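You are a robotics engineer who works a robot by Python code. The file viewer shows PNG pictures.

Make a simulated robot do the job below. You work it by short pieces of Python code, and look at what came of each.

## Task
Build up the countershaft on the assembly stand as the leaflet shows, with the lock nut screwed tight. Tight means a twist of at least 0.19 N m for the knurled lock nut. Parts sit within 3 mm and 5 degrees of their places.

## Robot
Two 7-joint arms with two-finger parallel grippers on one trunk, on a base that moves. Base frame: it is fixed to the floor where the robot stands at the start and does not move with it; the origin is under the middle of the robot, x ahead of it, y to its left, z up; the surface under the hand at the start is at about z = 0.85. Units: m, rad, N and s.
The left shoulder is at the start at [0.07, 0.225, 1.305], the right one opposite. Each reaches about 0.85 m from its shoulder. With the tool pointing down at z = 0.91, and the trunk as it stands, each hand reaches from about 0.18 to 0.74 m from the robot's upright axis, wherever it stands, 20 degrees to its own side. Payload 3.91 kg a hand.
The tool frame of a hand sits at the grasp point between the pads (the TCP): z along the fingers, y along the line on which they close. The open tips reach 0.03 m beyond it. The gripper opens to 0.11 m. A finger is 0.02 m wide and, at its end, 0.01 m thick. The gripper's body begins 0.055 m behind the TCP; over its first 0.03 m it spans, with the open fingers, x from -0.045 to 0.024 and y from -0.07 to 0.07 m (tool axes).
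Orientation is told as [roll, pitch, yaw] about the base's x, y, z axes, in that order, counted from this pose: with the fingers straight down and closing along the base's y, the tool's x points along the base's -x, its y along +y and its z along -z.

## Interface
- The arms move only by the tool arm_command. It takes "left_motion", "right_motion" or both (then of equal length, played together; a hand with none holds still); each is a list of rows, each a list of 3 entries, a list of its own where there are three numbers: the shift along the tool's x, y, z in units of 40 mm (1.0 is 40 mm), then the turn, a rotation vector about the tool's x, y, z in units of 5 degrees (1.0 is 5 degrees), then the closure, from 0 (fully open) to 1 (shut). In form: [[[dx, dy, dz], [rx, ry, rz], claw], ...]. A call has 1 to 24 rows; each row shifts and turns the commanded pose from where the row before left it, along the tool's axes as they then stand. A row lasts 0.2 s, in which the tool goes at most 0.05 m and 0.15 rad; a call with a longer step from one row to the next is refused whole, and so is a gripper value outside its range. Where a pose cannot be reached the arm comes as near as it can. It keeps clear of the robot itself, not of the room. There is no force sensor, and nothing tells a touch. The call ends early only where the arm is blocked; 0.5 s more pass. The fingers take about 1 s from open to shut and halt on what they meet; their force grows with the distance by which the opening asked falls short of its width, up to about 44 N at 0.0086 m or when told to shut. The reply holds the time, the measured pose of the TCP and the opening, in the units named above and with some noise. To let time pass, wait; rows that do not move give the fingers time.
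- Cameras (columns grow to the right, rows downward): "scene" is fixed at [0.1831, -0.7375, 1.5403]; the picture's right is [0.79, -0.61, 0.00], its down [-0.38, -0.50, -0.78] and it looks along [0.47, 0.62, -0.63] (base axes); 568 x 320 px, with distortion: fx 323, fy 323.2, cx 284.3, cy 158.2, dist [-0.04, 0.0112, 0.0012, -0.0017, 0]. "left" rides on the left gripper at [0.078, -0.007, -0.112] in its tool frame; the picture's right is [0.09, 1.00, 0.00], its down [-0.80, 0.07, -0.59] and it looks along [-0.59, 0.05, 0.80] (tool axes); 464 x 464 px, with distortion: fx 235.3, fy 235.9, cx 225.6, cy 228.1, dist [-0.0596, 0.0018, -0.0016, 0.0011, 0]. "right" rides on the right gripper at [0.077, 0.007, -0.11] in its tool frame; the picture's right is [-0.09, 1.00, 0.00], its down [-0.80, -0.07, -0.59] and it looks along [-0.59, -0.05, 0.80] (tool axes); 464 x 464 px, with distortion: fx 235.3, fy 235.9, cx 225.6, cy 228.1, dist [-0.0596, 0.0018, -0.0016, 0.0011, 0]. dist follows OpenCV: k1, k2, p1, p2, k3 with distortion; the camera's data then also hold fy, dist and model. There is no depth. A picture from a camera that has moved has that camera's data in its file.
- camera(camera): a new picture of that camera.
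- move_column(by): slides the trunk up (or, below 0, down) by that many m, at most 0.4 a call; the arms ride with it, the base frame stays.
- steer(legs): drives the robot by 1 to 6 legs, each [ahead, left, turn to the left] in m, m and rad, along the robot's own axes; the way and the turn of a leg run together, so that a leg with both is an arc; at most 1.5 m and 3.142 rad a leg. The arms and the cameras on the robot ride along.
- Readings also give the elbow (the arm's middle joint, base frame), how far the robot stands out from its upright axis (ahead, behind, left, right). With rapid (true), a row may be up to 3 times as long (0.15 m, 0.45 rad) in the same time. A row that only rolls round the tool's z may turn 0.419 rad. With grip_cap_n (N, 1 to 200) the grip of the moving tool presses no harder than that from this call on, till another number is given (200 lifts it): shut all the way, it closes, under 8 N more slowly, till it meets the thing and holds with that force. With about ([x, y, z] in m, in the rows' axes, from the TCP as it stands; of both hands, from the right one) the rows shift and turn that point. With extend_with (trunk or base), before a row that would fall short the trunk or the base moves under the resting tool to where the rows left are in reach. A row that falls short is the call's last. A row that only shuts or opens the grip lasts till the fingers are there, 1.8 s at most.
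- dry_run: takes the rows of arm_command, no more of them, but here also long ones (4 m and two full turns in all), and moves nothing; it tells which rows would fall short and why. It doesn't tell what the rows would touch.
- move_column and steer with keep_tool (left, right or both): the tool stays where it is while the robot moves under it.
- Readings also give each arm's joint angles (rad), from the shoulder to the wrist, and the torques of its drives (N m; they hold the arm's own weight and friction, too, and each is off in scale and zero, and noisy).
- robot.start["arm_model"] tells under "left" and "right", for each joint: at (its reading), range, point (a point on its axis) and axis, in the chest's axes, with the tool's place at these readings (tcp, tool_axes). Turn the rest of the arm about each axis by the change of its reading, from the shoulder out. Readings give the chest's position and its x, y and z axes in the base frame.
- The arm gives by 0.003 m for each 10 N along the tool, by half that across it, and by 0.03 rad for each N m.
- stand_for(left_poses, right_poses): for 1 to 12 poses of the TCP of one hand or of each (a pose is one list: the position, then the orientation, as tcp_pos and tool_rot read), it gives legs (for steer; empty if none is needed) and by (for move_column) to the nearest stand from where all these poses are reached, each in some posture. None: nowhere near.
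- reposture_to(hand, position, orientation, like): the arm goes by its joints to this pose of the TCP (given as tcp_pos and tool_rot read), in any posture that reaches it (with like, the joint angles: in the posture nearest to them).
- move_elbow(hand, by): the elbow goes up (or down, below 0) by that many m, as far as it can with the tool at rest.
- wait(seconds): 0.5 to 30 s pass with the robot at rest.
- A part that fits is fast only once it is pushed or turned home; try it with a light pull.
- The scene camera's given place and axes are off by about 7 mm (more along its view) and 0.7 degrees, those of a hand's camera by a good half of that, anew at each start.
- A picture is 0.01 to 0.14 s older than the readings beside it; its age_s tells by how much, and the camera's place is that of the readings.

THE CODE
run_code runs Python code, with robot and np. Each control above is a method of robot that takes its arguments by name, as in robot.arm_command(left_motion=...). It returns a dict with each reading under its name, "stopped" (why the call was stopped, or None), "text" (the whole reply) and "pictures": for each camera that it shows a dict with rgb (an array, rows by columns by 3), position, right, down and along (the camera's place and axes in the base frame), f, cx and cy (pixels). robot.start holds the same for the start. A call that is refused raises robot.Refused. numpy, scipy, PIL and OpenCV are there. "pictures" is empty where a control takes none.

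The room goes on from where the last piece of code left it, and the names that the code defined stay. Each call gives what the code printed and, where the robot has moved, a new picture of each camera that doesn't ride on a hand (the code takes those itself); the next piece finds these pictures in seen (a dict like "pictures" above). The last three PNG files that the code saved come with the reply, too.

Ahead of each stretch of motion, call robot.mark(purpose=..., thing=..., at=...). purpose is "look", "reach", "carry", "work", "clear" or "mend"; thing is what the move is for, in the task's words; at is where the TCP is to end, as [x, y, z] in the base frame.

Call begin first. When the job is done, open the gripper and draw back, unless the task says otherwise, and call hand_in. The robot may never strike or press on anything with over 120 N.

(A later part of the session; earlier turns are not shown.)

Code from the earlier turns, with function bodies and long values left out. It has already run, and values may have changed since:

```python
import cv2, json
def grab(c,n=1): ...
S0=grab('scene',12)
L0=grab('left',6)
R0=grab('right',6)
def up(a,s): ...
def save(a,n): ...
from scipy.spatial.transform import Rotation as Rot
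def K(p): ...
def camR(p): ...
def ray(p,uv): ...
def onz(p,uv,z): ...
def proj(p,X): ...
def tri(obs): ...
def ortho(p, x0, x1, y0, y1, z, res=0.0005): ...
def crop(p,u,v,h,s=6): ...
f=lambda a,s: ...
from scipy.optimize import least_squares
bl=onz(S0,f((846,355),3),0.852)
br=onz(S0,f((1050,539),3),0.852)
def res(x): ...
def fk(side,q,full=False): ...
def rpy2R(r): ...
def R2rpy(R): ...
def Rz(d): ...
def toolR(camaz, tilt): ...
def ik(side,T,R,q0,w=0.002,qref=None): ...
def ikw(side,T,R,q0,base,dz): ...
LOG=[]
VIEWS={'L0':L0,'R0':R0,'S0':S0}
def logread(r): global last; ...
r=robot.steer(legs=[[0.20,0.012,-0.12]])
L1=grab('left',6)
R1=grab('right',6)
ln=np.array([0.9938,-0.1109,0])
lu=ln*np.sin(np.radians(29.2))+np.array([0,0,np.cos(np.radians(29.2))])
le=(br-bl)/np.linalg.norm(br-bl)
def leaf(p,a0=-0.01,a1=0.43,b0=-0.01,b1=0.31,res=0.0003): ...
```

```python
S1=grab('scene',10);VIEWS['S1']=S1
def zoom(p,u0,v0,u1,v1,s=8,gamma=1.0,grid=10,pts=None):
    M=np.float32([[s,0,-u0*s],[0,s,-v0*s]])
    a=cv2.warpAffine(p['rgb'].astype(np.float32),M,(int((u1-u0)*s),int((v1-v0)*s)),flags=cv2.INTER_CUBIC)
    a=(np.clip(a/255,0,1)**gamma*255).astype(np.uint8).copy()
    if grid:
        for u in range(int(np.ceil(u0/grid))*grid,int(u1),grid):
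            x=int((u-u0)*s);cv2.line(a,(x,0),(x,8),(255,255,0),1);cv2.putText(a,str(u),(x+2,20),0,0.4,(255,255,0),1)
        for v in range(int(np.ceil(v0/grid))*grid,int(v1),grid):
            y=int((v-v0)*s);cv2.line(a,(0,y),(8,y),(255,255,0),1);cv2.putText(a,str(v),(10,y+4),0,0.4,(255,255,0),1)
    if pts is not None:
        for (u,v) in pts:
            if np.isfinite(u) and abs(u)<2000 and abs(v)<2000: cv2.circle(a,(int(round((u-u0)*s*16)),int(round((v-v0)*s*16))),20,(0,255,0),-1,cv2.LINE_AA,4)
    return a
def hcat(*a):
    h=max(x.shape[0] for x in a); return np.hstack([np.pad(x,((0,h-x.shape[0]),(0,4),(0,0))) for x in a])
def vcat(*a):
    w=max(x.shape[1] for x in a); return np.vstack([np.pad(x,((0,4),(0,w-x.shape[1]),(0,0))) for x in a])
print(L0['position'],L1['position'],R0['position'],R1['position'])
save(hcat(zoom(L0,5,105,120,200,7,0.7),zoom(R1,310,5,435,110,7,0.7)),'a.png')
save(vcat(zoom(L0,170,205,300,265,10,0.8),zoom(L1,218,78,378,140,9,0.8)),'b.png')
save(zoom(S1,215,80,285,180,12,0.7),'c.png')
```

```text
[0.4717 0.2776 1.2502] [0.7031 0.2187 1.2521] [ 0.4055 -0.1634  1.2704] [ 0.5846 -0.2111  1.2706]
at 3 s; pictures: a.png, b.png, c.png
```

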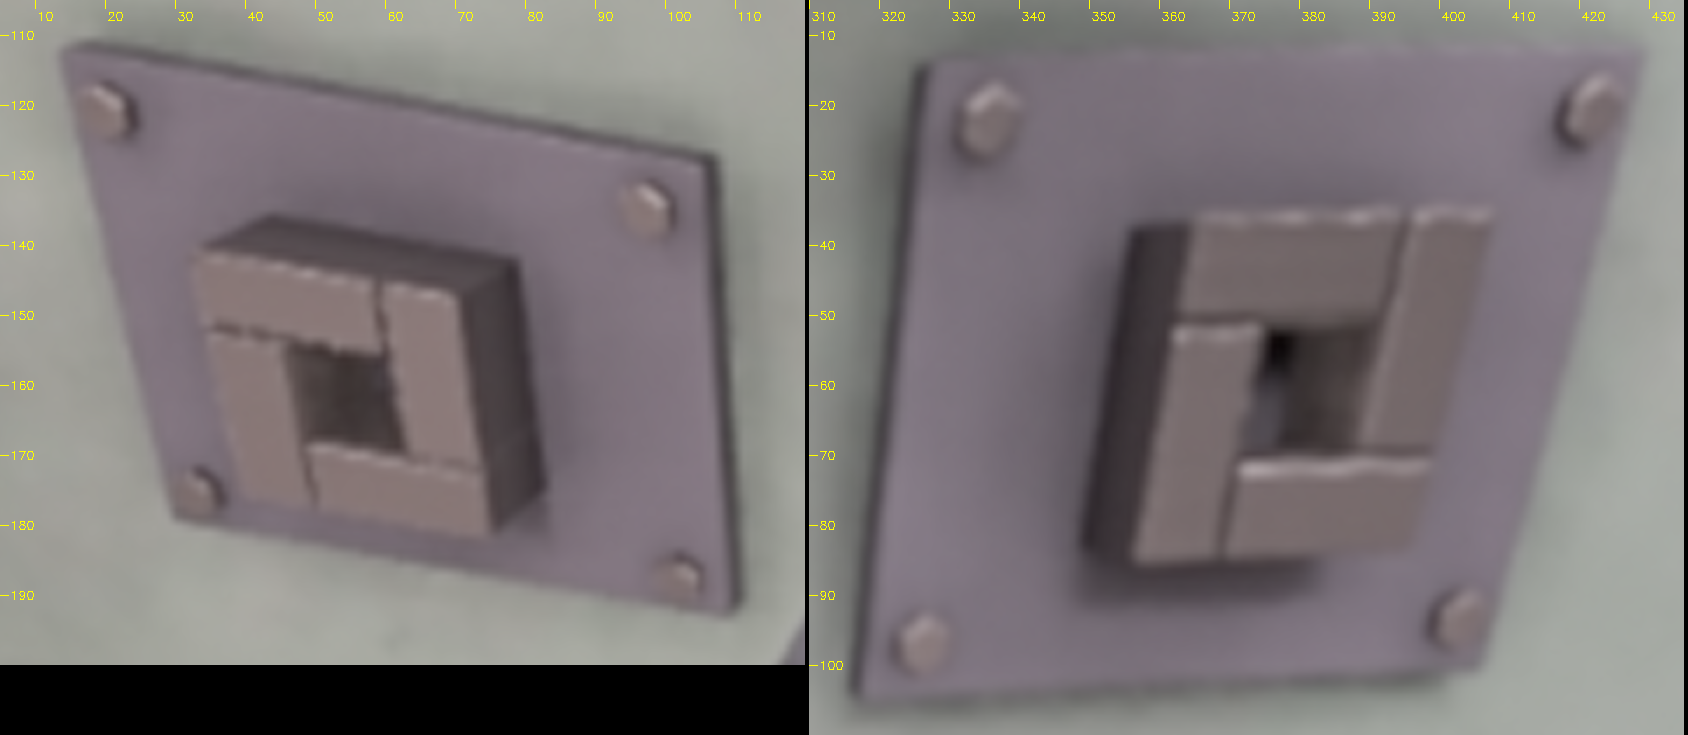

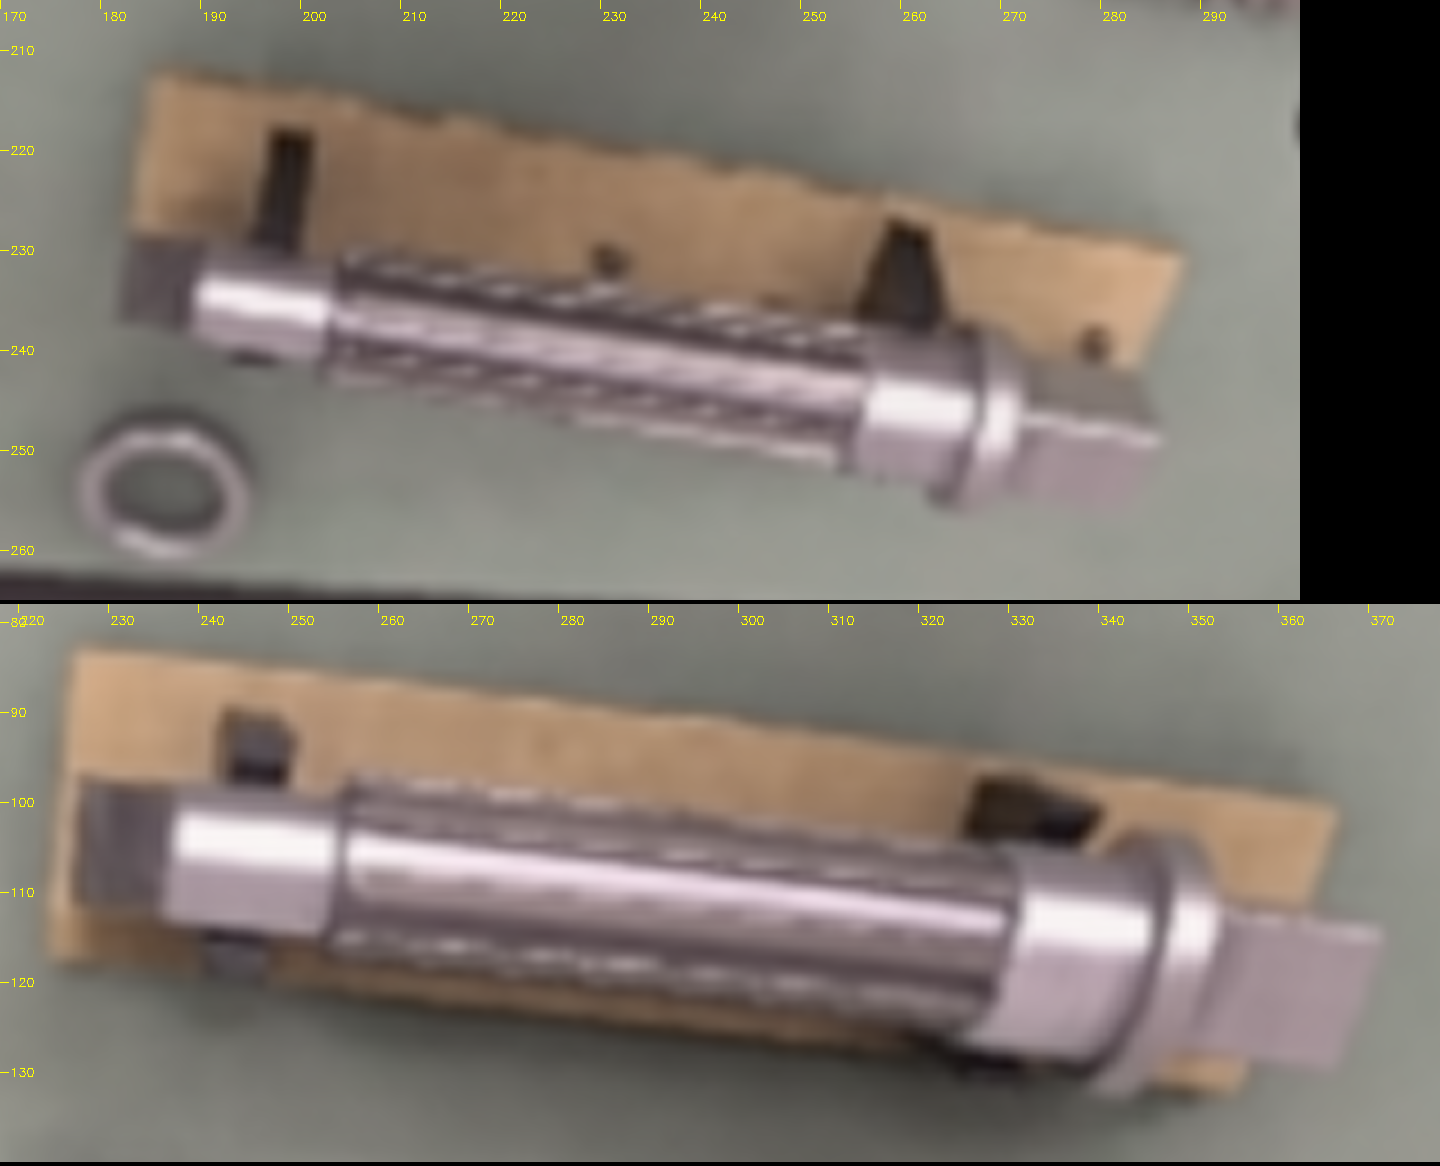

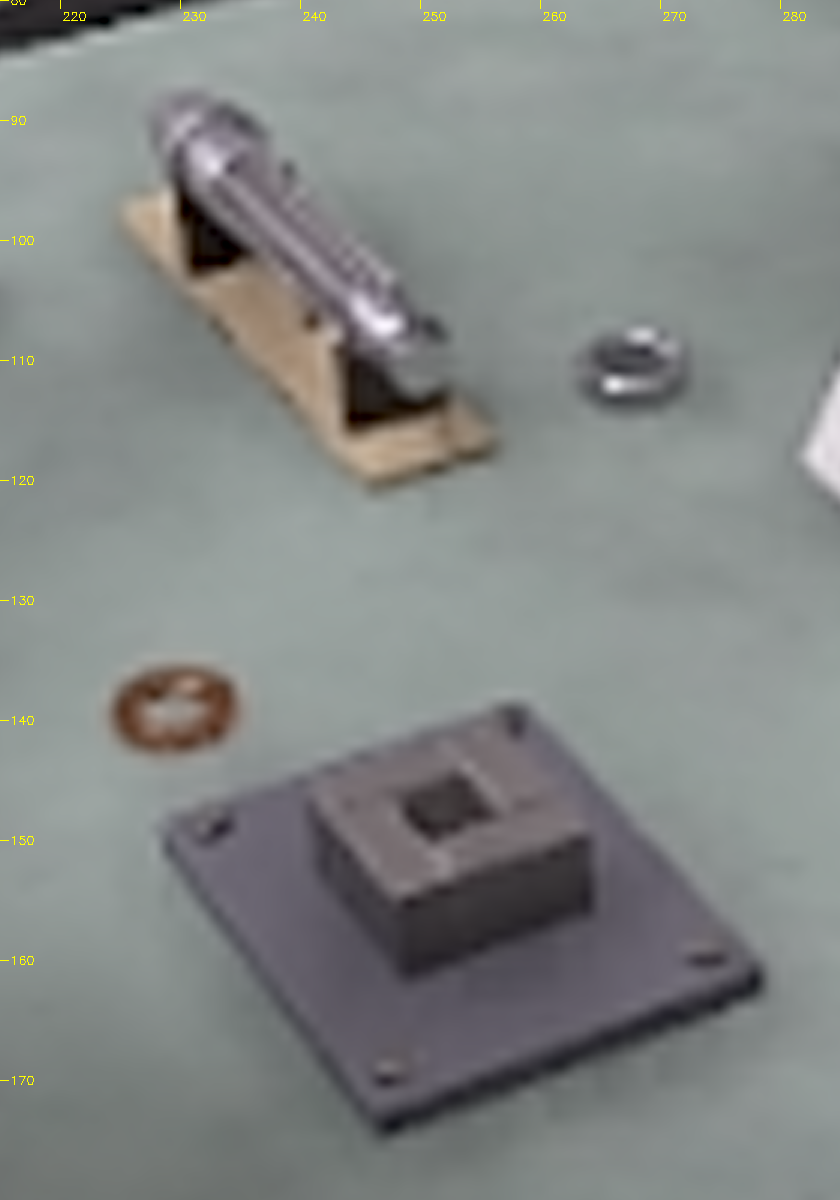

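```python
for i in range(4):
    r=robot.wait(seconds=0.5); logread(r)
    print(r['time_s'],r['left_joint angles'],r['chest position'],r['robot x, y, heading'])
for s in ('left','right'):
    for l in LOG[2:]:
        if l[0]==s: print(s,l[1],R2rpy(l[2]),l[3],Rot.from_matrix(l[4]).as_rotvec())
La=grab('left',6)
print(cv2.phaseCorrelate(L1['rgb'][:180,:,1].astype(np.float64),La['rgb'][:180,:,1].astype(np.float64)))
```

```text
3.0 [2.114, 0.7, -2.108, 1.428, -1.464, 0.424, 2.211] [0.2056, -0.0012, 1.3052] [0.2017, -0.0006, -0.12]
3.5 [2.114, 0.7, -2.107, 1.429, -1.464, 0.424, 2.211] [0.2054, -0.0012, 1.3052] [0.2017, -0.0006, -0.12]
4.0 [2.114, 0.7, -2.107, 1.429, -1.464, 0.424, 2.211] [0.2055, -0.0012, 1.3052] [0.2017, -0.0006, -0.12]
4.6 [2.114, 0.7, -2.107, 1.429, -1.464, 0.424, 2.211] [0.2055, -0.0013, 1.3052] [0.2017, -0.0006, -0.12]
left [0.7825 0.2168 1.1397] [ 0.     0.002 -0.121] [0.7031 0.2187 1.2521] [1.8855 1.8222 0.5961]
left [0.7817 0.217  1.141 ] [-0.002  0.    -0.121] [0.7013 0.2182 1.2525] [1.8829 1.8229 0.598 ]
left [0.7813 0.217  1.141 ] [ 0.     0.    -0.121] [0.7009 0.2181 1.2525] [1.8833 1.8225 0.5981]
left [0.7815 0.217  1.141 ] [ 0.     0.    -0.121] [0.701  0.2181 1.2525] [1.8831 1.8227 0.5981]
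left [0.7815 0.217  1.141 ] [ 0.     0.    -0.121] [0.7011 0.2181 1.2525] [1.8832 1.8227 0.598 ]
right [ 0.6606 -0.2257  1.162 ] [-0.001  0.005 -0.12 ] [ 0.5846 -0.2111  1.2706] [2.0173 1.6356 0.5334]
right [ 0.6593 -0.2265  1.163 ] [-0.001  0.003 -0.12 ] [ 0.5833 -0.2101  1.2712] [2.0171 1.6359 0.5351]
right [ 0.6592 -0.2263  1.1625] [-0.001  0.003 -0.12 ] [ 0.5832 -0.21    1.2707] [2.017  1.636  0.5351]
right [ 0.6593 -0.2264  1.1625] [-0.001  0.003 -0.12 ] [ 0.5833 -0.21    1.2707] [2.017 1.636 0.535]
right [ 0.6593 -0.2264  1.1625] [-0.001  0.003 -0.12 ] [ 0.5833 -0.2101  1.2707] [2.017  1.6359 0.5351]
((-0.17291613202894496, 0.3433713335203237), 1.0118251562008795)
at 5 s; pictures: scene
```

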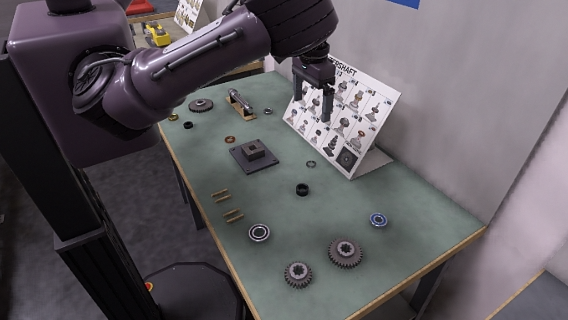

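```python
Ra=grab('right',6); VIEWS['L1']=La; VIEWS['R1']=Ra
for a,b,reg in ((L1,La,(0.66,0.86,0.0,0.45)),(R1,Ra,(0.55,0.78,-0.5,0.08))):
    A=ortho(a,*reg,0.86,0.0005)[...,0].astype(np.float32);B=ortho(b,*reg,0.86,0.0005)[...,0].astype(np.float32)
    w=np.eye(2,3,dtype=np.float32)
    cc,w=cv2.findTransformECC(A,B,w,cv2.MOTION_TRANSLATION,(3,100,1e-6),None,5); print(cc,w[:,2]*0.5,'mm')
L1=La;R1=Ra
# quick point bundle
def corr(p,d):
    q=dict(p); C=camR(p); q['position']=np.array(p['position'])+C@d[:3]; C2=C@Rot.from_rotvec(d[3:]).as_matrix()
    q['right'],q['down'],q['along']=C2.T; return q
save(vcat(hcat(zoom(L1,0,0,135,70,6,0.7),zoom(R0,270,145,405,220,6,0.7)),hcat(zoom(L1,0,95,60,165,6,0.7),zoom(L1,165,140,255,180,6,0.7),zoom(R1,205,145,300,205,6,0.7))),'a.png')
```

```text
0.9959234915608831 [0.7603 0.7731] mm
0.9982181697362325 [-1.3721  0.9562] mm
at 5 s; pictures: a.png
```

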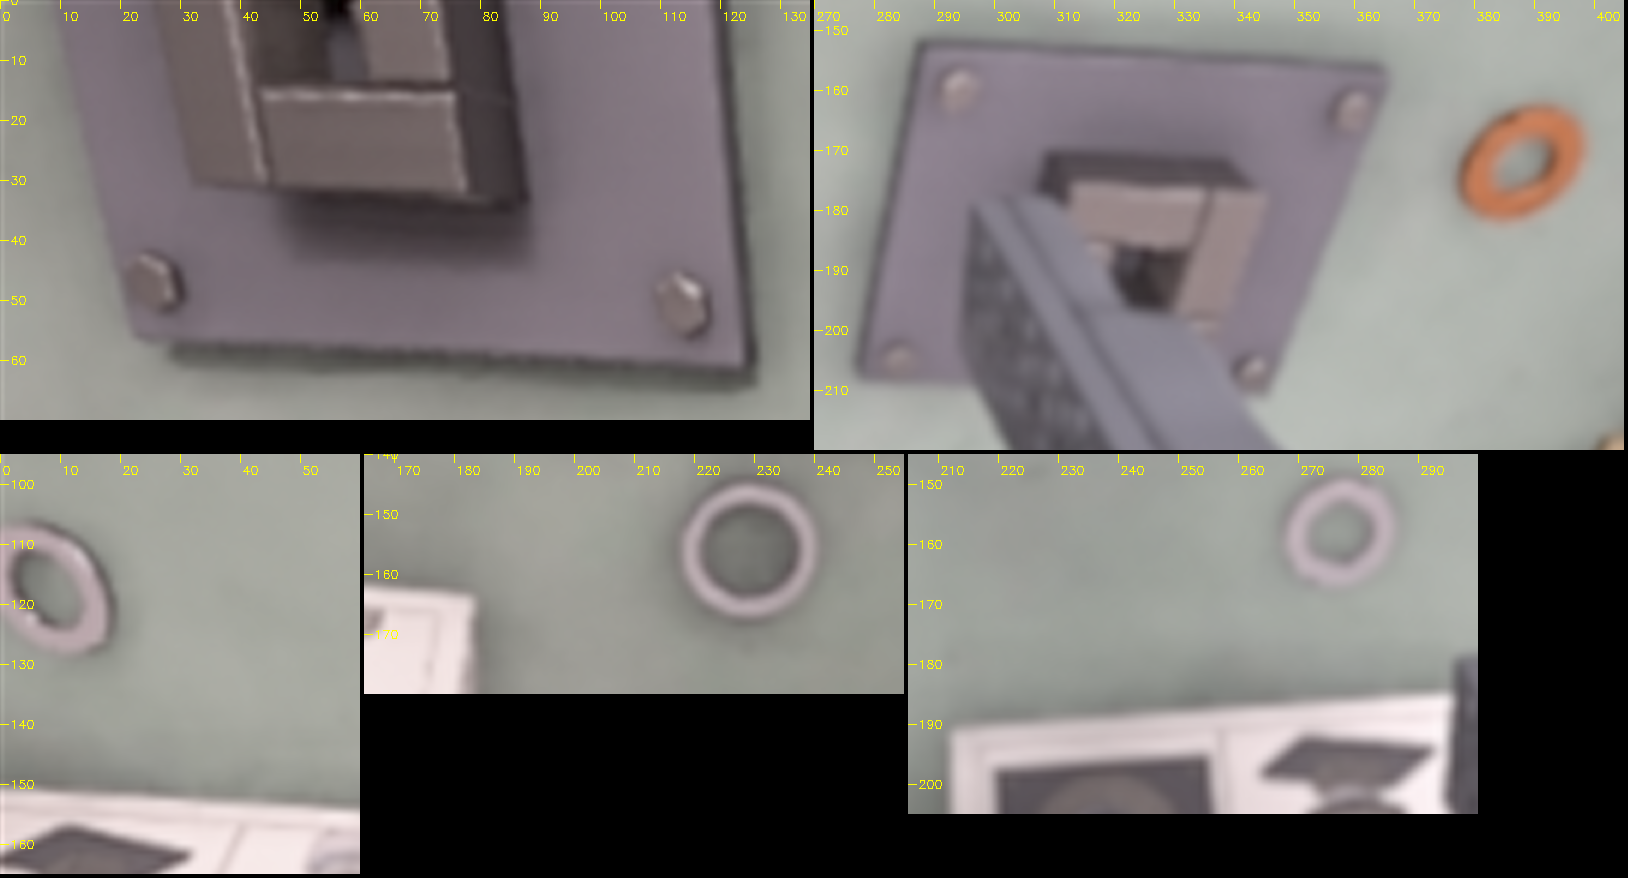

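```python
import copy, time
def rv(w): return cv2.Rodrigues(np.asarray(w,float))[0]
def mkmount(t,right,along):
    r=np.array(right,float);a=np.array(along,float);M=np.array([r,np.cross(a,r),a]).T;u,s,vt=np.linalg.svd(M);return np.array(t,float),u@vt
def given_mount(side):
    L=[l for l in LOG if l[0]==side]; U=[L[0]]
    for l in L[1:]:
        if np.linalg.norm(l[1]-U[-1][1])>0.003: U.append(l)
    t=np.mean([l[2].T@(l[3]-l[1]) for l in U],0); R=Rot.from_matrix([l[2].T@l[4] for l in U]).mean().as_matrix(); return t,R
GM={s:given_mount(s) for s in ('left','right')}
PAR={}; PRI={}   # parameters and priors (mean, sigma)
def setp(k,v,sig=None):
    PAR[k]=np.atleast_1d(np.array(v,float))
    if sig is not None: PRI[k]=(PAR[k].copy(),np.ones(len(PAR[k]))*np.array(sig))
for s in ('left','right'): setp('m_'+s,np.zeros(6),[.004]*3+[.008]*3)
setp('m_scene',np.zeros(6),[.008]*3+[.014]*3)
V={}
def addview(name,side,p,r=None):
    v=dict(side=side,p=p,img=p['rgb'].astype(np.float32))
    if side!='scene':
        v['T']=np.array(r[side+'_tcp_pos']); v['R']=rpy2R(r[side+'_tool_rot']); v['gap']=r[side+'_finger_gap']; v['q']=r[side+'_joint angles']
        fuse(v); setp('v_'+name,np.zeros(6),[.0006]*3+[.0013]*3)
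    V[name]=v; return v
def fuse(v):
    t,M=GM[v['side']]; Rc=camR(v['p'])@M.T; Rm=Rot.from_matrix([Rc,v['R']]).mean().as_matrix()
    v['T0']=0.5*(v['T']+np.array(v['p']['position'])-Rm@t); v['R0']=Rm
def toolpose(name,P=None):
    P=P or PAR; v=V[name]; d=P['v_'+name]; return v['T0']+d[:3], rv(d[3:])@v['R0']
M0=copy.deepcopy(GM)
def mount(side,P=None):
    P=P or PAR; t,M=M0[side]; d=P['m_'+side]; return t+d[:3], rv(d[3:])@M
def campose(name,P=None):
    P=P or PAR; v=V[name]
    if v['side']=='scene':
        d=P['m_scene']; return np.array(v['p']['position'])+d[:3], rv(d[3:])@camR(v['p'])
    T,R=toolpose(name,P); t,M=mount(v['side'],P); return T+R@t,R@M
def pj(p,c,C,X):
    Y=(np.atleast_2d(X)-c)@C; x=Y[:,0]/Y[:,2]; y=Y[:,1]/Y[:,2]; k1,k2,p1,p2,k3=p['dist']; r2=x*x+y*y; d=1+k1*r2+k2*r2*r2
    return np.c_[p['f']*(x*d+2*p1*x*y+p2*(r2+2*x*x))+p['cx'],p['fy']*(y*d+p1*(r2+2*y*y)+2*p2*x*y)+p['cy']]
def vp(name,X,P=None): return pj(V[name]['p'],*campose(name,P),X)
def cv_(name):
    c,C=campose(name); q=dict(V[name]['p']); q['position']=c; q['right'],q['down'],q['along']=C.T; return q
OBS=[]  # dict(view, fn(P,c,view)->X, uv, n or None, sig, keys, tag)
def resid(o,P):
    c,C=campose(o['view'],P); d=pj(V[o['view']]['p'],c,C,o['fn'](P,c,o['view']))-o['uv']
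    return (d.ravel() if o['n'] is None else (d*o['n']).sum(1))/o['sig']
def okeys(o):
    s=V[o['view']]['side']; return set(o['keys'])|{'m_'+s}|({'v_'+o['view']} if s!='scene' else set())
EXTRA=[]  # (fn(P)->residuals, keys)
def solve(free=None,iters=6,obs=None,verbose=False):
    obs=OBS if obs is None else obs
    items=[((lambda P,o=o:resid(o,P)),okeys(o),True) for o in obs]+[(e[0],set(e[1]),False) for e in EXTRA]
    if free is None: free=sorted(set().union(*[it[1] for it in items]))
    free=list(free); items=[it for it in items if it[1]&set(free)]
    off={};n=0
    for k in free: off[k]=n;n+=len(PAR[k])
    for it in range(iters):
        H=np.zeros((n,n));g=np.zeros(n)
        for fn,keys,rob in items:
            r0=fn(PAR); idx=[];J=[]
            for k in keys:
                if k not in off: continue
                for j in range(len(PAR[k])):
                    PAR[k][j]+=1e-6; J.append((fn(PAR)-r0)/1e-6); PAR[k][j]-=1e-6; idx.append(off[k]+j)
            J=np.array(J); w=1/(1+(r0/2.0)**2) if (rob and (it>0 or iters<6)) else np.ones(len(r0))
            H[np.ix_(idx,idx)]+=(J*w)@J.T; g[idx]+=(J*w)@r0
        for k in free:
            m,sg=PRI.get(k,(PAR[k],np.ones(len(PAR[k]))))
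            sl=np.arange(off[k],off[k]+len(m)); H[sl,sl]+=1/sg**2; g[sl]+=(PAR[k]-m)/sg**2
        dx=-np.linalg.solve(H,g)
        for k in free: PAR[k]+=dx[off[k]:off[k]+len(PAR[k])]
    sd=np.sqrt(np.diag(np.linalg.inv(H))); return {k:sd[off[k]:off[k]+len(PAR[k])] for k in free}
def addpt(key,views,sig=0.5,init=None):
    if key not in PAR: setp(key,init if init is not None else tri([(cv_(v),uv) for v,uv in views.items()])[0])
    for v,uv in views.items(): OBS.append(dict(view=v,fn=lambda P,c,vw,key=key:P[key],uv=np.array([uv],float),n=None,sig=sig,keys=[key],tag='pt_'+key))
addview('L0','left',L0,robot.start);addview('R0','right',R0,robot.start);addview('L1','left',L1,last);addview('R1','right',R1,last);addview('S1','scene',S1)
addpt('pA',dict(L0=(13.9,112.6),R1=(327.6,13.7),R0=(288.5,152.7),S1=(246.8,173.3)))
addpt('pB',dict(L0=(105.1,128.7),R1=(429.9,11.4),R0=(366,156.3),S1=(228.3,149)))
addpt('pC',dict(L0=(109.3,192.9),R1=(406.4,101),L1=(124.2,61.2),R0=(345.7,210.7),S1=(258.3,138.3)))
addpt('pD',dict(L0=(30,179.3),R1=(317.7,105),L1=(22.5,56.5),R0=(278.3,208.5),S1=(278.9,160.8)))
addpt('bA',dict(L0=(32.4,141),R1=(365.3,35.4),R0=(313,175.7),S1=(248.2,155)))
addpt('bB',dict(L0=(71,147.1),R1=(408,34.7),R0=(345.3,177),S1=(240.7,145.8)))
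addpt('bC',dict(L0=(75.3,181.1),R1=(396,83.3),L1=(78.3,32.2)))
addpt('bD',dict(L0=(37.6,175.7),R1=(356.1,85.4),L1=(32.5,30.8),S1=(264.6,149.8)))
addpt('w1',dict(L0=(185,212.5),L1=(226.3,83.4),S1=(246,120.7)))
addpt('w2',dict(L0=(288.5,230.5),L1=(366.7,101),S1=(224.8,97.5)))
addpt('w3',dict(L1=(223.6,118.4),S1=(256.9,117.1)))
addpt('p_ring',dict(L0=(186.5,254.5),L1=(229.2,156.2),S1=(267.9,110.2),R0=(388.3,253.8)))
addpt('p_wash',dict(R1=(276.7,158),R0=(244.3,237.3),L0=(14.3,210.3),S1=f((933,491),3)))
addpt('p_cop',dict(L0=f((289,304),2),R0=(388,172.2),S1=(229.6,139)))
addpt('sq1',dict(L0=(286.3,248.8),L1=(371.7,114.5)));addpt('sq2',dict(L0=(282.5,256.8),L1=(366.6,129.9)))
addpt('lbl',dict(L1=(183.5,163.7),R1=f((836,356),2),S1=f((846,355),3)))
addpt('lbr',dict(R1=(212.2,191),S1=f((1050,539),3)))
addpt('p_mid',dict(R0=f((167,381),2),R1=f((151,211),2),S1=f((1037,744),3)),0.7)
addpt('p_blue',dict(R1=f((247,362),2),S1=f((1136,659),3)),0.7)
addpt('p_big',dict(L0=f((617,369),2),L1=f((798,15),2),S1=f((601,305),3)),0.8)
sd=solve()
for k in PAR: print(k,PAR[k],sd[k])
print(np.sqrt(np.mean(np.concatenate([resid(o,PAR)*o['sig'] for o in OBS])**2)))
print([(o['tag'],o['view'],np.round(resid(o,PAR)*o['sig'],1)) for o in OBS if abs(resid(o,PAR)*o['sig']).max()>0.8])
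```

```text
m_left [-0.0004 -0.002   0.0033 -0.0014  0.0057  0.0029] [0.0031 0.0034 0.0031 0.0056 0.0041 0.0036]
m_right [ 0.0012  0.0028 -0.0032 -0.005  -0.007  -0.003 ] [0.0028 0.0029 0.0029 0.0052 0.0044 0.0037]
m_scene [ 0.0013 -0.0005  0.0003  0.0035  0.0063 -0.011 ] [0.0051 0.0048 0.0056 0.0051 0.0062 0.004 ]
v_L0 [-0.0001  0.0001 -0.0001  0.0003  0.0002 -0.0002] [0.0006 0.0005 0.0006 0.0012 0.0013 0.0012]
v_R0 [-0.0001 -0.0002 -0.     -0.0001 -0.0001 -0.0001] [0.0006 0.0006 0.0006 0.0012 0.0012 0.0012]
v_L1 [ 0.     -0.0002 -0.     -0.0002 -0.      0.0001] [0.0006 0.0005 0.0006 0.0012 0.0013 0.0012]
v_R1 [ 0.0001  0.0003  0.0001  0.0002 -0.0001  0.0001] [0.0006 0.0006 0.0006 0.0012 0.0012 0.0012]
pA [ 0.5585 -0.0579  0.8545] [0.003  0.0034 0.0034]
pB [0.5765 0.0894 0.8539] [0.0032 0.0036 0.0034]
pC [0.6943 0.0745 0.8556] [0.0033 0.0036 0.0034]
pD [ 0.6751 -0.0729  0.8568] [0.0031 0.0034 0.0035]
bA [ 0.5927 -0.0178  0.885 ] [0.003  0.0034 0.0033]
bB [0.6003 0.0424 0.8836] [0.0031 0.0035 0.0033]
bC [0.6591 0.0339 0.8846] [0.0031 0.0035 0.0033]
bD [ 0.6517 -0.0264  0.8856] [0.0031 0.0034 0.0033]
w1 [0.7303 0.2164 0.8471] [0.0035 0.0039 0.0038]
w2 [0.7584 0.4352 0.8467] [0.004  0.0047 0.0043]
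w3 [0.7793 0.2108 0.8457] [0.0036 0.004  0.0044]
p_ring [0.8392 0.2181 0.8522] [0.0038 0.004  0.0039]
p_wash [ 0.7538 -0.1448  0.8487] [0.0033 0.0034 0.0038]
p_cop [0.6142 0.147  0.8466] [0.0033 0.0038 0.0036]
sq1 [0.7695 0.4224 0.8937] [0.0039 0.0045 0.0042]
sq2 [0.7901 0.4196 0.8956] [0.004  0.0045 0.0043]
lbl [0.8508 0.1369 0.848 ] [0.0037 0.0039 0.0038]
lbr [ 0.796  -0.2784  0.8501] [0.0038 0.0033 0.005 ]
p_mid [ 0.5909 -0.4541  0.8683] [0.003  0.0033 0.0045]
p_blue [ 0.7344 -0.4417  0.8566] [0.0035 0.0035 0.005 ]
p_big [0.6435 0.4402 0.8623] [0.0039 0.0046 0.0044]
0.27570421862105726
[('pt_pD', 'R0', array([-0.9,  0. ])), ('pt_bD', 'L0', array([ 2. , -0.2]))]
at 5 s; pictures: none, as the robot has not moved
```

```python
def tp(name,Xt,P=None):
    t,M=mount(V[name]['side'],P); return pj(V[name]['p'],t,M,Xt)
def fingerpts(gap):
    pts=[]
    for sy in (-1,1):
        y=sy*gap/2
        for x in (-.01,.01): pts+=[[x,y,z] for z in np.arange(-.04,.0301,.005)]
        pts+=[[x,y,.03] for x in (-.005,0,.005)]+[[.01,y+sy*d,.03] for d in (.005,.01)]
    return np.array(pts)
ims=[]
for nm in ('L1','R1'):
    uv=tp(nm,fingerpts(.11)); p=V[nm]['p']
    ims.append(hcat(zoom(p,60,170,160,275,7,0.6,pts=uv),zoom(p,285,170,385,275,7,0.6,pts=uv)))
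save(vcat(*ims),'a.png')
```

```text
at 5 s; pictures: a.png
```

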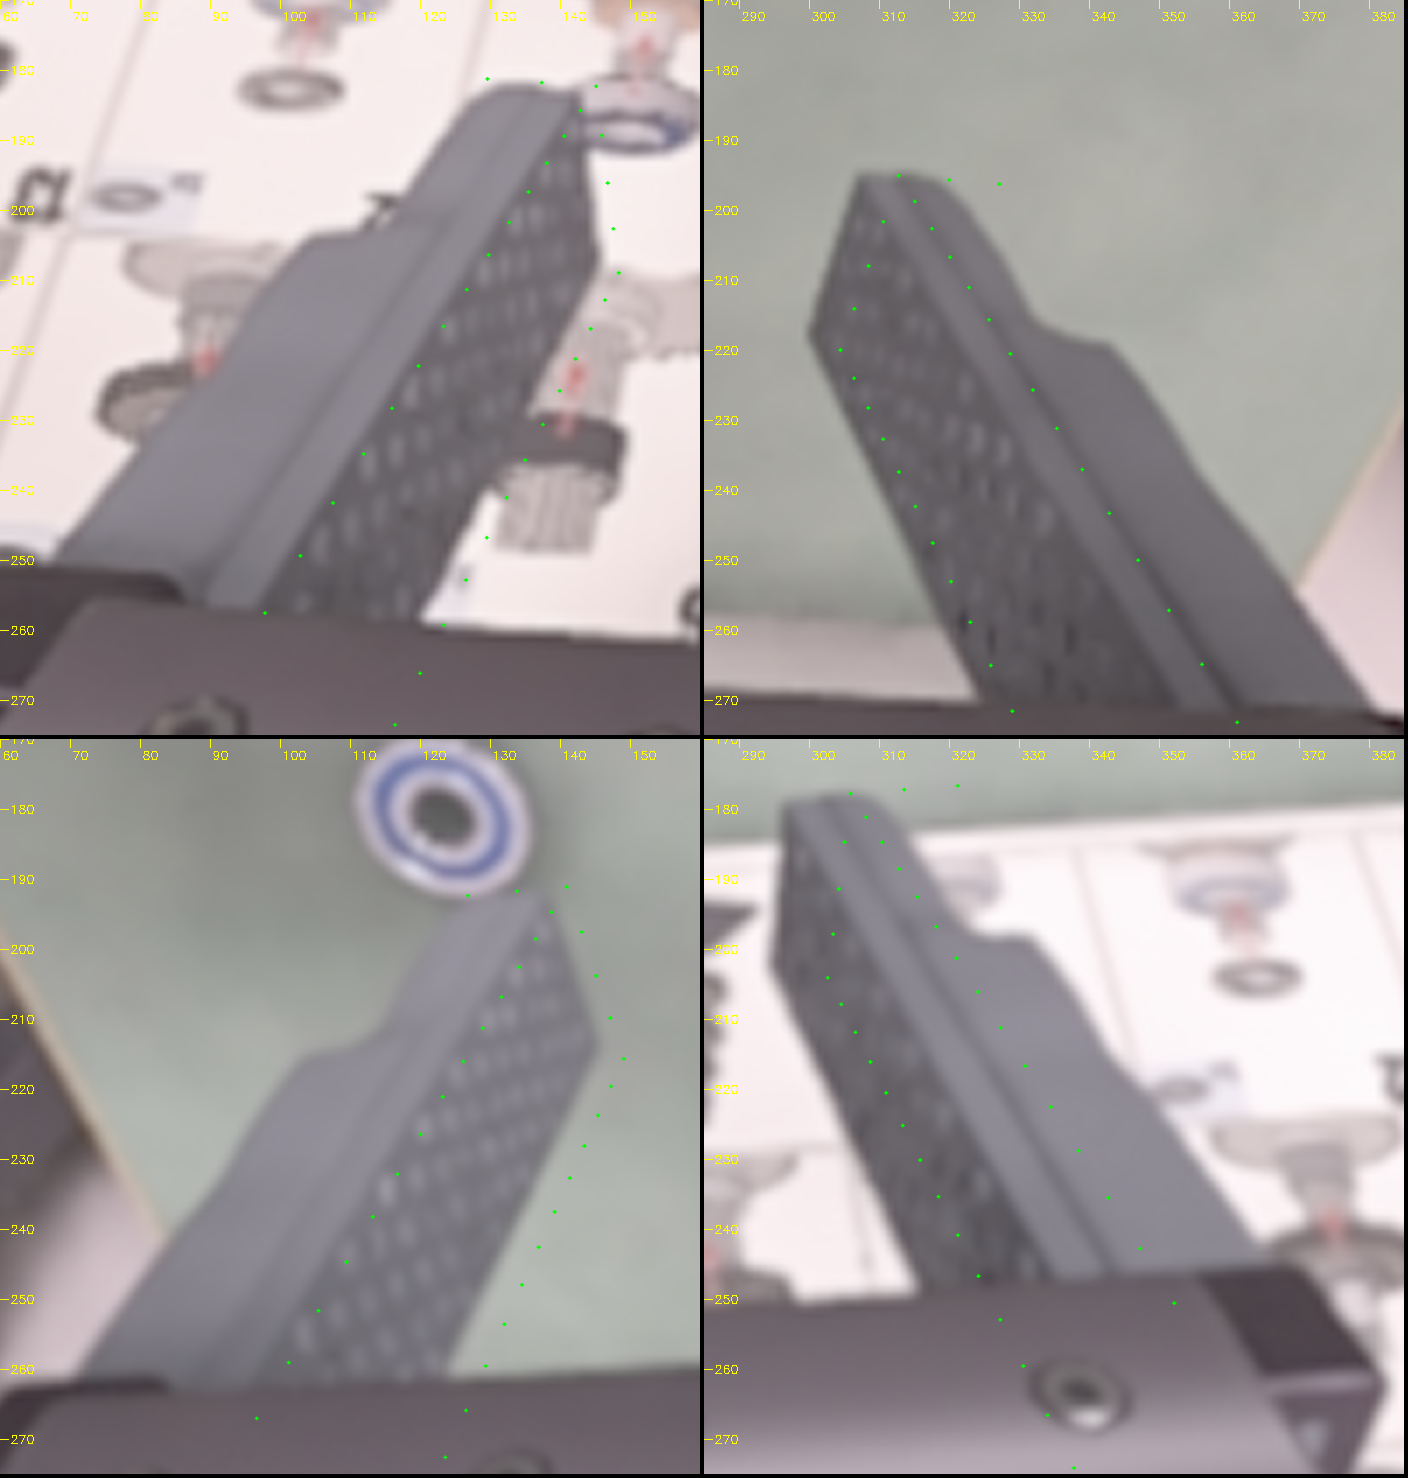

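```python
setp('fing',[0.0095,0.03,0.0],[0.0006,0.0004,0.0003]); setp('screw',[0.024,0.03,0.053,-0.062],[0.001,0.01,0.01,0.01])
def addtool(side,fn,uv,keys,sig=0.4,line=None):
    p=V['L1' if side=='left' else 'R1']['p']
    def r(P):
        t,M=mount(side,P); q=pj(p,t,M,fn(P))
        if len(q)==1: return (q[0]-uv)/sig
        d=q[1]-q[0]; d/=np.linalg.norm(d); return np.array([np.cross(np.r_[d,0],np.r_[np.array(uv)-q[0],0])[2]])/sig
    EXTRA.append((r,keys+['m_'+side]))
FP={'left':{-1:[(143.0,183.3),(145.9,207.0),(94,256.9),(120.1,258.9)],1:[(307,195.1),(299.7,217.9),(352.7,270.7),(324.3,269.7)]},
    'right':{-1:[(137.9,192),(145.7,213.9),(95.7,262.6),(123.7,261.3)],1:[(296,178.7),(294.1,202.3),(336.3,247.3),(315.9,248.7)]}}
SC={'left':[(176,551),(308,560),(623,575),(741,580)],'right':[(157,559),(265,554),(555,536),(679,527)]}
for side in FP:
    for sy in (-1,1):
        for i,sx in enumerate((1,-1)):
            addtool(side,lambda P,sx=sx,sy=sy:[[sx*P['fing'][0],sy*(.055+P['fing'][2]),P['fing'][1]]],FP[side][sy][i],['fing'],0.5)
            addtool(side,lambda P,sx=sx,sy=sy:[[sx*P['fing'][0],sy*(.055+P['fing'][2]),z] for z in (-.02,-.04)],FP[side][sy][2+i],['fing'],0.6)
    for uv,(sy,j) in zip(SC[side],[(-1,2),(-1,1),(1,1),(1,2)]):
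        addtool(side,lambda P,sy=sy,j=j:[[P['screw'][0],sy*P['screw'][j],P['screw'][3]]],f(uv,2),['screw'],0.7)
OBS[:]=[o for o in OBS if not(o['tag']=='pt_bD' and o['view']=='L0')]
sd=solve(iters=8)
for k in PAR: print(k,PAR[k],sd[k])
print([np.round(e[0](PAR),1) for e in EXTRA])
print(mount('left'),mount('right'))
```

```text
m_left [ 0.0002 -0.0005  0.001  -0.0071  0.0074  0.0022] [0.0005 0.0003 0.0009 0.0017 0.0028 0.0017]
m_right [ 0.0026  0.007  -0.0082 -0.007  -0.0038 -0.0014] [0.0005 0.0003 0.0009 0.0018 0.0027 0.0018]
m_scene [ 0.0002  0.0015  0.004   0.0063  0.009  -0.0118] [0.0046 0.0041 0.0051 0.0038 0.0059 0.0029]
v_L0 [ 0.0002  0.0002  0.0004 -0.0001 -0.0005 -0.0001] [0.0005 0.0005 0.0005 0.0012 0.0012 0.0012]
v_R0 [ 0.0001 -0.0001 -0.     -0.0001 -0.0002 -0.0002] [0.0005 0.0005 0.0006 0.0012 0.0012 0.0012]
v_L1 [-0.0004 -0.     -0.0002  0.0001  0.0004 -0.0003] [0.0005 0.0005 0.0005 0.0012 0.0012 0.0012]
v_R1 [ 0.0002 -0.0001 -0.0003 -0.0006 -0.0002  0.0002] [0.0005 0.0005 0.0005 0.0012 0.0012 0.0012]
pA [ 0.5569 -0.0523  0.8573] [0.0011 0.0008 0.0017]
pB [0.575  0.0946 0.8582] [0.0011 0.0009 0.0017]
pC [0.6929 0.0796 0.8592] [0.0011 0.0008 0.0016]
pD [ 0.6739 -0.0676  0.8589] [0.0011 0.0008 0.0017]
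bA [ 0.5912 -0.0123  0.8882] [0.001  0.0008 0.0016]
bB [0.5988 0.0477 0.8874] [0.001  0.0008 0.0016]
bC [0.6579 0.0391 0.888 ] [0.0011 0.0008 0.0016]
bD [ 0.6505 -0.0208  0.8878] [0.0011 0.0008 0.0016]
w1 [0.7288 0.2207 0.8509] [0.0013 0.0009 0.0023]
w2 [0.7568 0.4388 0.8514] [0.0015 0.0017 0.0027]
w3 [0.7776 0.2152 0.8499] [0.0015 0.0011 0.0031]
p_ring [0.8371 0.2224 0.8563] [0.0016 0.001  0.0022]
p_wash [ 0.7529 -0.1399  0.85  ] [0.0015 0.001  0.002 ]
p_cop [0.6123 0.1518 0.8512] [0.0013 0.0009 0.0019]
sq1 [0.768  0.426  0.8977] [0.0015 0.0016 0.0025]
sq2 [0.7886 0.4232 0.8996] [0.0016 0.0016 0.0026]
lbl [0.849  0.1415 0.8517] [0.0016 0.001  0.0022]
lbr [ 0.7946 -0.2742  0.8524] [0.0024 0.0014 0.0036]
p_mid [ 0.5886 -0.4503  0.8709] [0.0014 0.0019 0.0027]
p_blue [ 0.7325 -0.4379  0.859 ] [0.0021 0.0021 0.0035]
p_big [0.6422 0.4438 0.8669] [0.0014 0.0019 0.003 ]
fing [ 0.0093  0.0301 -0.0002] [0.0001 0.0004 0.0003]
screw [ 0.0241  0.0242  0.044  -0.063 ] [0.0007 0.0004 0.0006 0.0009]
[array([-0.5, -1.1]), array([2.6]), array([-0.1,  0.7]), array([-0.6]), array([ 0.5, -0.4]), array([-0.3]), array([ 0.5, -0. ]), array([-0.3]), array([-0.6, -0.3]), array([-0.4, -0.4]), array([-0.3,  0.3]), array([-0.1, -0.2]), array([ 0.4, -0.5]), array([-0.3]), array([-0. ,  0.2]), array([-0.6]), array([ 1.4, -0.5]), array([-0.3]), array([0.6, 0.1]), array([0.1]), array([-0.3,  0.5]), array([0.3, 0.1]), array([0.1, 0.1]), array([-0.8,  0.1])]
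(array([ 0.079 , -0.0075, -0.1105]), array([[ 0.0849, -0.8067, -0.5848],
       [ 0.9964,  0.0645,  0.0556],
       [-0.0071, -0.5874,  0.8092]])) (array([ 0.0811,  0.012 , -0.116 ]), array([[-0.0871, -0.7976, -0.5969],
       [ 0.9962, -0.0735, -0.0472],
       [-0.0063, -0.5987,  0.8009]]))
at 5 s; pictures: none, as the robot has not moved
```

```python
def poseR(w): return toolR(w[3],w[4])@rv([np.radians(w[5]),0,0])
def R2w(T,R,az0):
    s=least_squares(lambda a:Rot.from_matrix(poseR([0,0,0,*a])@R.T).as_rotvec(),[az0,0,0]); return np.r_[T,s.x]
CMD={'left':R2w(*toolpose('L1'),173),'right':R2w(*toolpose('R1'),173)}; CLAW={'left':0.,'right':0.}
for s in CMD: CMD[s][4:]=0; CMD[s][3]=180-np.degrees(0.12)
def gap2c(g): return float(np.clip(1-g/0.11,0,1))
def plan(side,wps,blend=1.0,nrows=None):
    # wps: list of (w6, claw or None, speed m/row)
    P=[np.r_[CMD[side],CLAW[side]]];sp=[]
    for w,c,s in wps: P.append(np.r_[w,P[-1][6] if c is None else c]); sp.append(s)
    def cost(a,b,s): return max(np.linalg.norm(a[:3]-b[:3])/s,np.linalg.norm(rot_between(a,b))/(0.135*min(1,s/0.02)),1e-9)
    D=[];Sp=[]
    n=len(sp); L=[sum(cost(P[i]+(P[i+1]-P[i])*k/8,P[i]+(P[i+1]-P[i])*(k+1)/8,sp[i]) for k in range(8)) for i in range(n)]
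    bl_=np.ones(n+1)*blend if np.isscalar(blend) else np.r_[0,blend,0]
    for i in range(n):
        a=0 if i==0 else min(.5,bl_[i]/L[i]); b=0 if i==n-1 else min(.5,bl_[i+1]/L[i])
        for t in np.linspace(a,1-b,40): D.append(P[i]+(P[i+1]-P[i])*t);Sp.append(sp[i])
        if i<n-1:
            A=D[-1];B=P[i+1];C=P[i+1]+(P[i+2]-P[i+1])*min(.5,bl_[i+1]/L[i+1])
            for t in np.linspace(0,1,20)[1:-1]: D.append((1-t)**2*A+2*t*(1-t)*B+t*t*C);Sp.append(sp[i]*(1-t)+sp[i+1]*t)
    D=np.array(D); s=np.r_[0,np.cumsum([cost(D[i],D[i+1],Sp[i+1]) for i in range(len(D)-1)])]
    N=max(int(np.ceil(s[-1]+1.0)),1) if s[-1]>0.7 else 1
    if nrows: N=max(N,nrows)
    v=np.ones(N)
    if N>=3: v[0]=v[-1]=0.5
    u=np.cumsum(v)/v.sum()*s[-1]
    out=np.array([np.interp(u,s,D[:,j]) for j in range(7)]).T; out[-1]=P[-1]; return out
def rot_between(a,b): return Rot.from_matrix(poseR(a).T@poseR(b)).as_rotvec()
def torows(w0,W):
    rows=[];a=np.array(w0)
    for b in W:
        rows.append([[float(x) for x in poseR(a).T@(b[:3]-a[:3])/0.04],[float(x) for x in np.degrees(rot_between(a,b))/5],float(np.clip(b[6],0,1))]); a=b
    return rows
NV={'left':2,'right':2}; HIST=[]
def run(plans,dry=False,**kw):
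    N=max(len(W) for W in plans.values())
    plans={s:np.vstack([W]+[W[-1:]]*(N-len(W))) for s,W in plans.items()}
    if dry:
        st=int(np.ceil(N/24)); return robot.dry_run(**{s+'_motion':torows(CMD[s],W[::-1][::st][::-1]) for s,W in plans.items()})['text']
    k=int(np.ceil(N/24)); r=None
    for ix in np.array_split(np.arange(N),k):
        r=robot.arm_command(**{s+'_motion':torows(CMD[s],W[ix]) for s,W in plans.items()},**kw)
        for s,W in plans.items(): CMD[s]=W[ix[-1],:6].copy(); CLAW[s]=W[ix[-1],6]
        if r['stopped']: print('STOPPED',r['text']); break
    logread(r); HIST.append(r)
    for s in plans: status(s)
    return r
def status(s):
    r=last; l=[x for x in LOG if x[0]==s][-1]; t,M=GM[s]; R=poseR(CMD[s])
    print(s,'t',r['time_s'],'cmd',np.round(CMD[s],4),'err mm',np.round((l[1]-CMD[s][:3])*1e3,1),np.round((l[3]-R@t-CMD[s][:3])*1e3,1),'rot mrad',np.round(Rot.from_matrix(l[2]@R.T).as_rotvec()*1e3),np.round(Rot.from_matrix(l[4]@M.T@R.T).as_rotvec()*1e3),'gap',r[s+'_finger_gap'],'\n   q',r[s+'_joint angles'],'tau',r[s+'_joint torques'],'elb',r[s+'_elbow'],'chest z',r['chest position'][2])
def look(side,n=5):
    nm=side[0].upper()+str(NV[side]); NV[side]+=1; addview(nm,side,grab(side,n),last); return nm
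def wpose(G,az,tilt,gt=(0,0,0),back=0):
    R=toolR(az,tilt); return np.r_[np.array(G)-R@np.array(gt)-R[:,2]*back,az,tilt,0]
e1=onz(cv_('L1'),(226.7,104.6),0.888); e2=(PAR['sq1']+PAR['sq2'])/2; e2[2]=0.888
u=(e2-e1)/np.linalg.norm(e2-e1); az=np.degrees(np.arctan2(u[1],u[0])); print(e1,e2,np.linalg.norm(e2-e1),az)
G=e2-u*0.09
W=plan('left',[(wpose(G,az,30,(0,0,.012),0.06),gap2c(0.056),0.04)])
print(len(W),run({'left':W},dry=True))
robot.mark(purpose='reach',thing='shaft',at=list(wpose(G,az,30,(0,0,.012))[:3]))
r=run({'left':W})
nm=look('left'); save(up(V[nm]['img'],2),'a.png')
```

```text
[0.7523 0.2205 0.888 ] [0.7783 0.4246 0.888 ] 0.20573734062070798 82.73966808195526
14 every row is in reach
left t 8.9 cmd [ 0.7624  0.2996  0.9504 82.7397 30.      0.    ] err mm [-1.6 -0.4 -0.6] [-1.8 -0.9 -2.1] rot mrad [-2.  5.  1.] [-6.  2. -1.] gap 0.0555 
   q [1.833, 0.52, -2.452, 1.457, -1.257, -0.023, 0.883] tau [16.87, -2.26, 7.44, -4.06, -1.2, -0.03, 0.25] elb [0.5731, 0.3213, 1.3585] chest z 1.3036
at 9 s; pictures: scene, a.png
```

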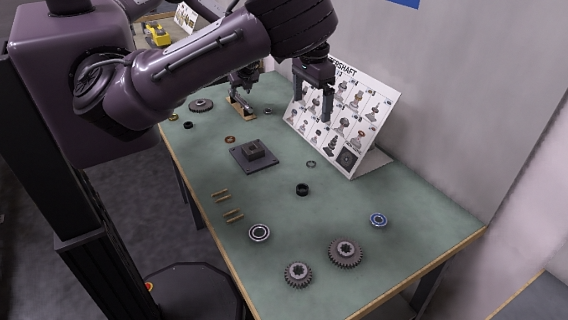

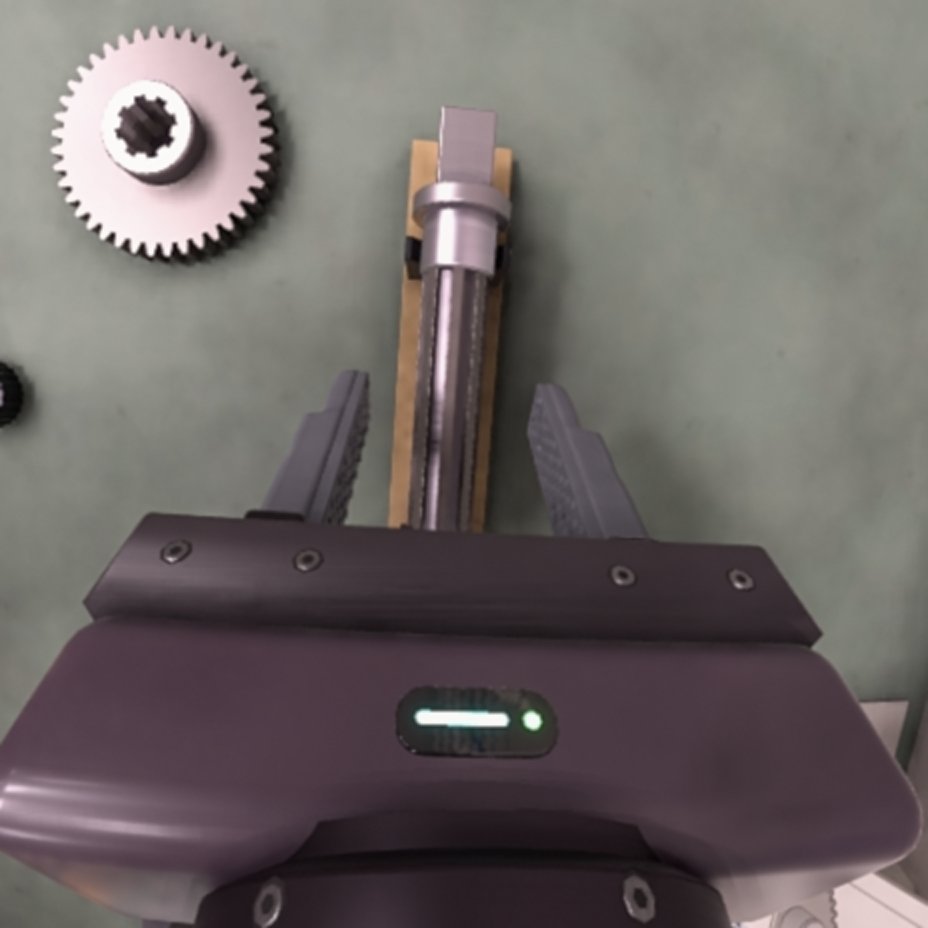

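```python
save(hcat(zoom(V['L2']['p'],195,45,270,165,9,0.8),zoom(V['L2']['p'],190,150,265,270,9,0.8)),'a.png')
save(zoom(V['L2']['p'],20,5,145,135,8,1.2),'b.png')
```

```text
at 9 s; pictures: a.png, b.png
```

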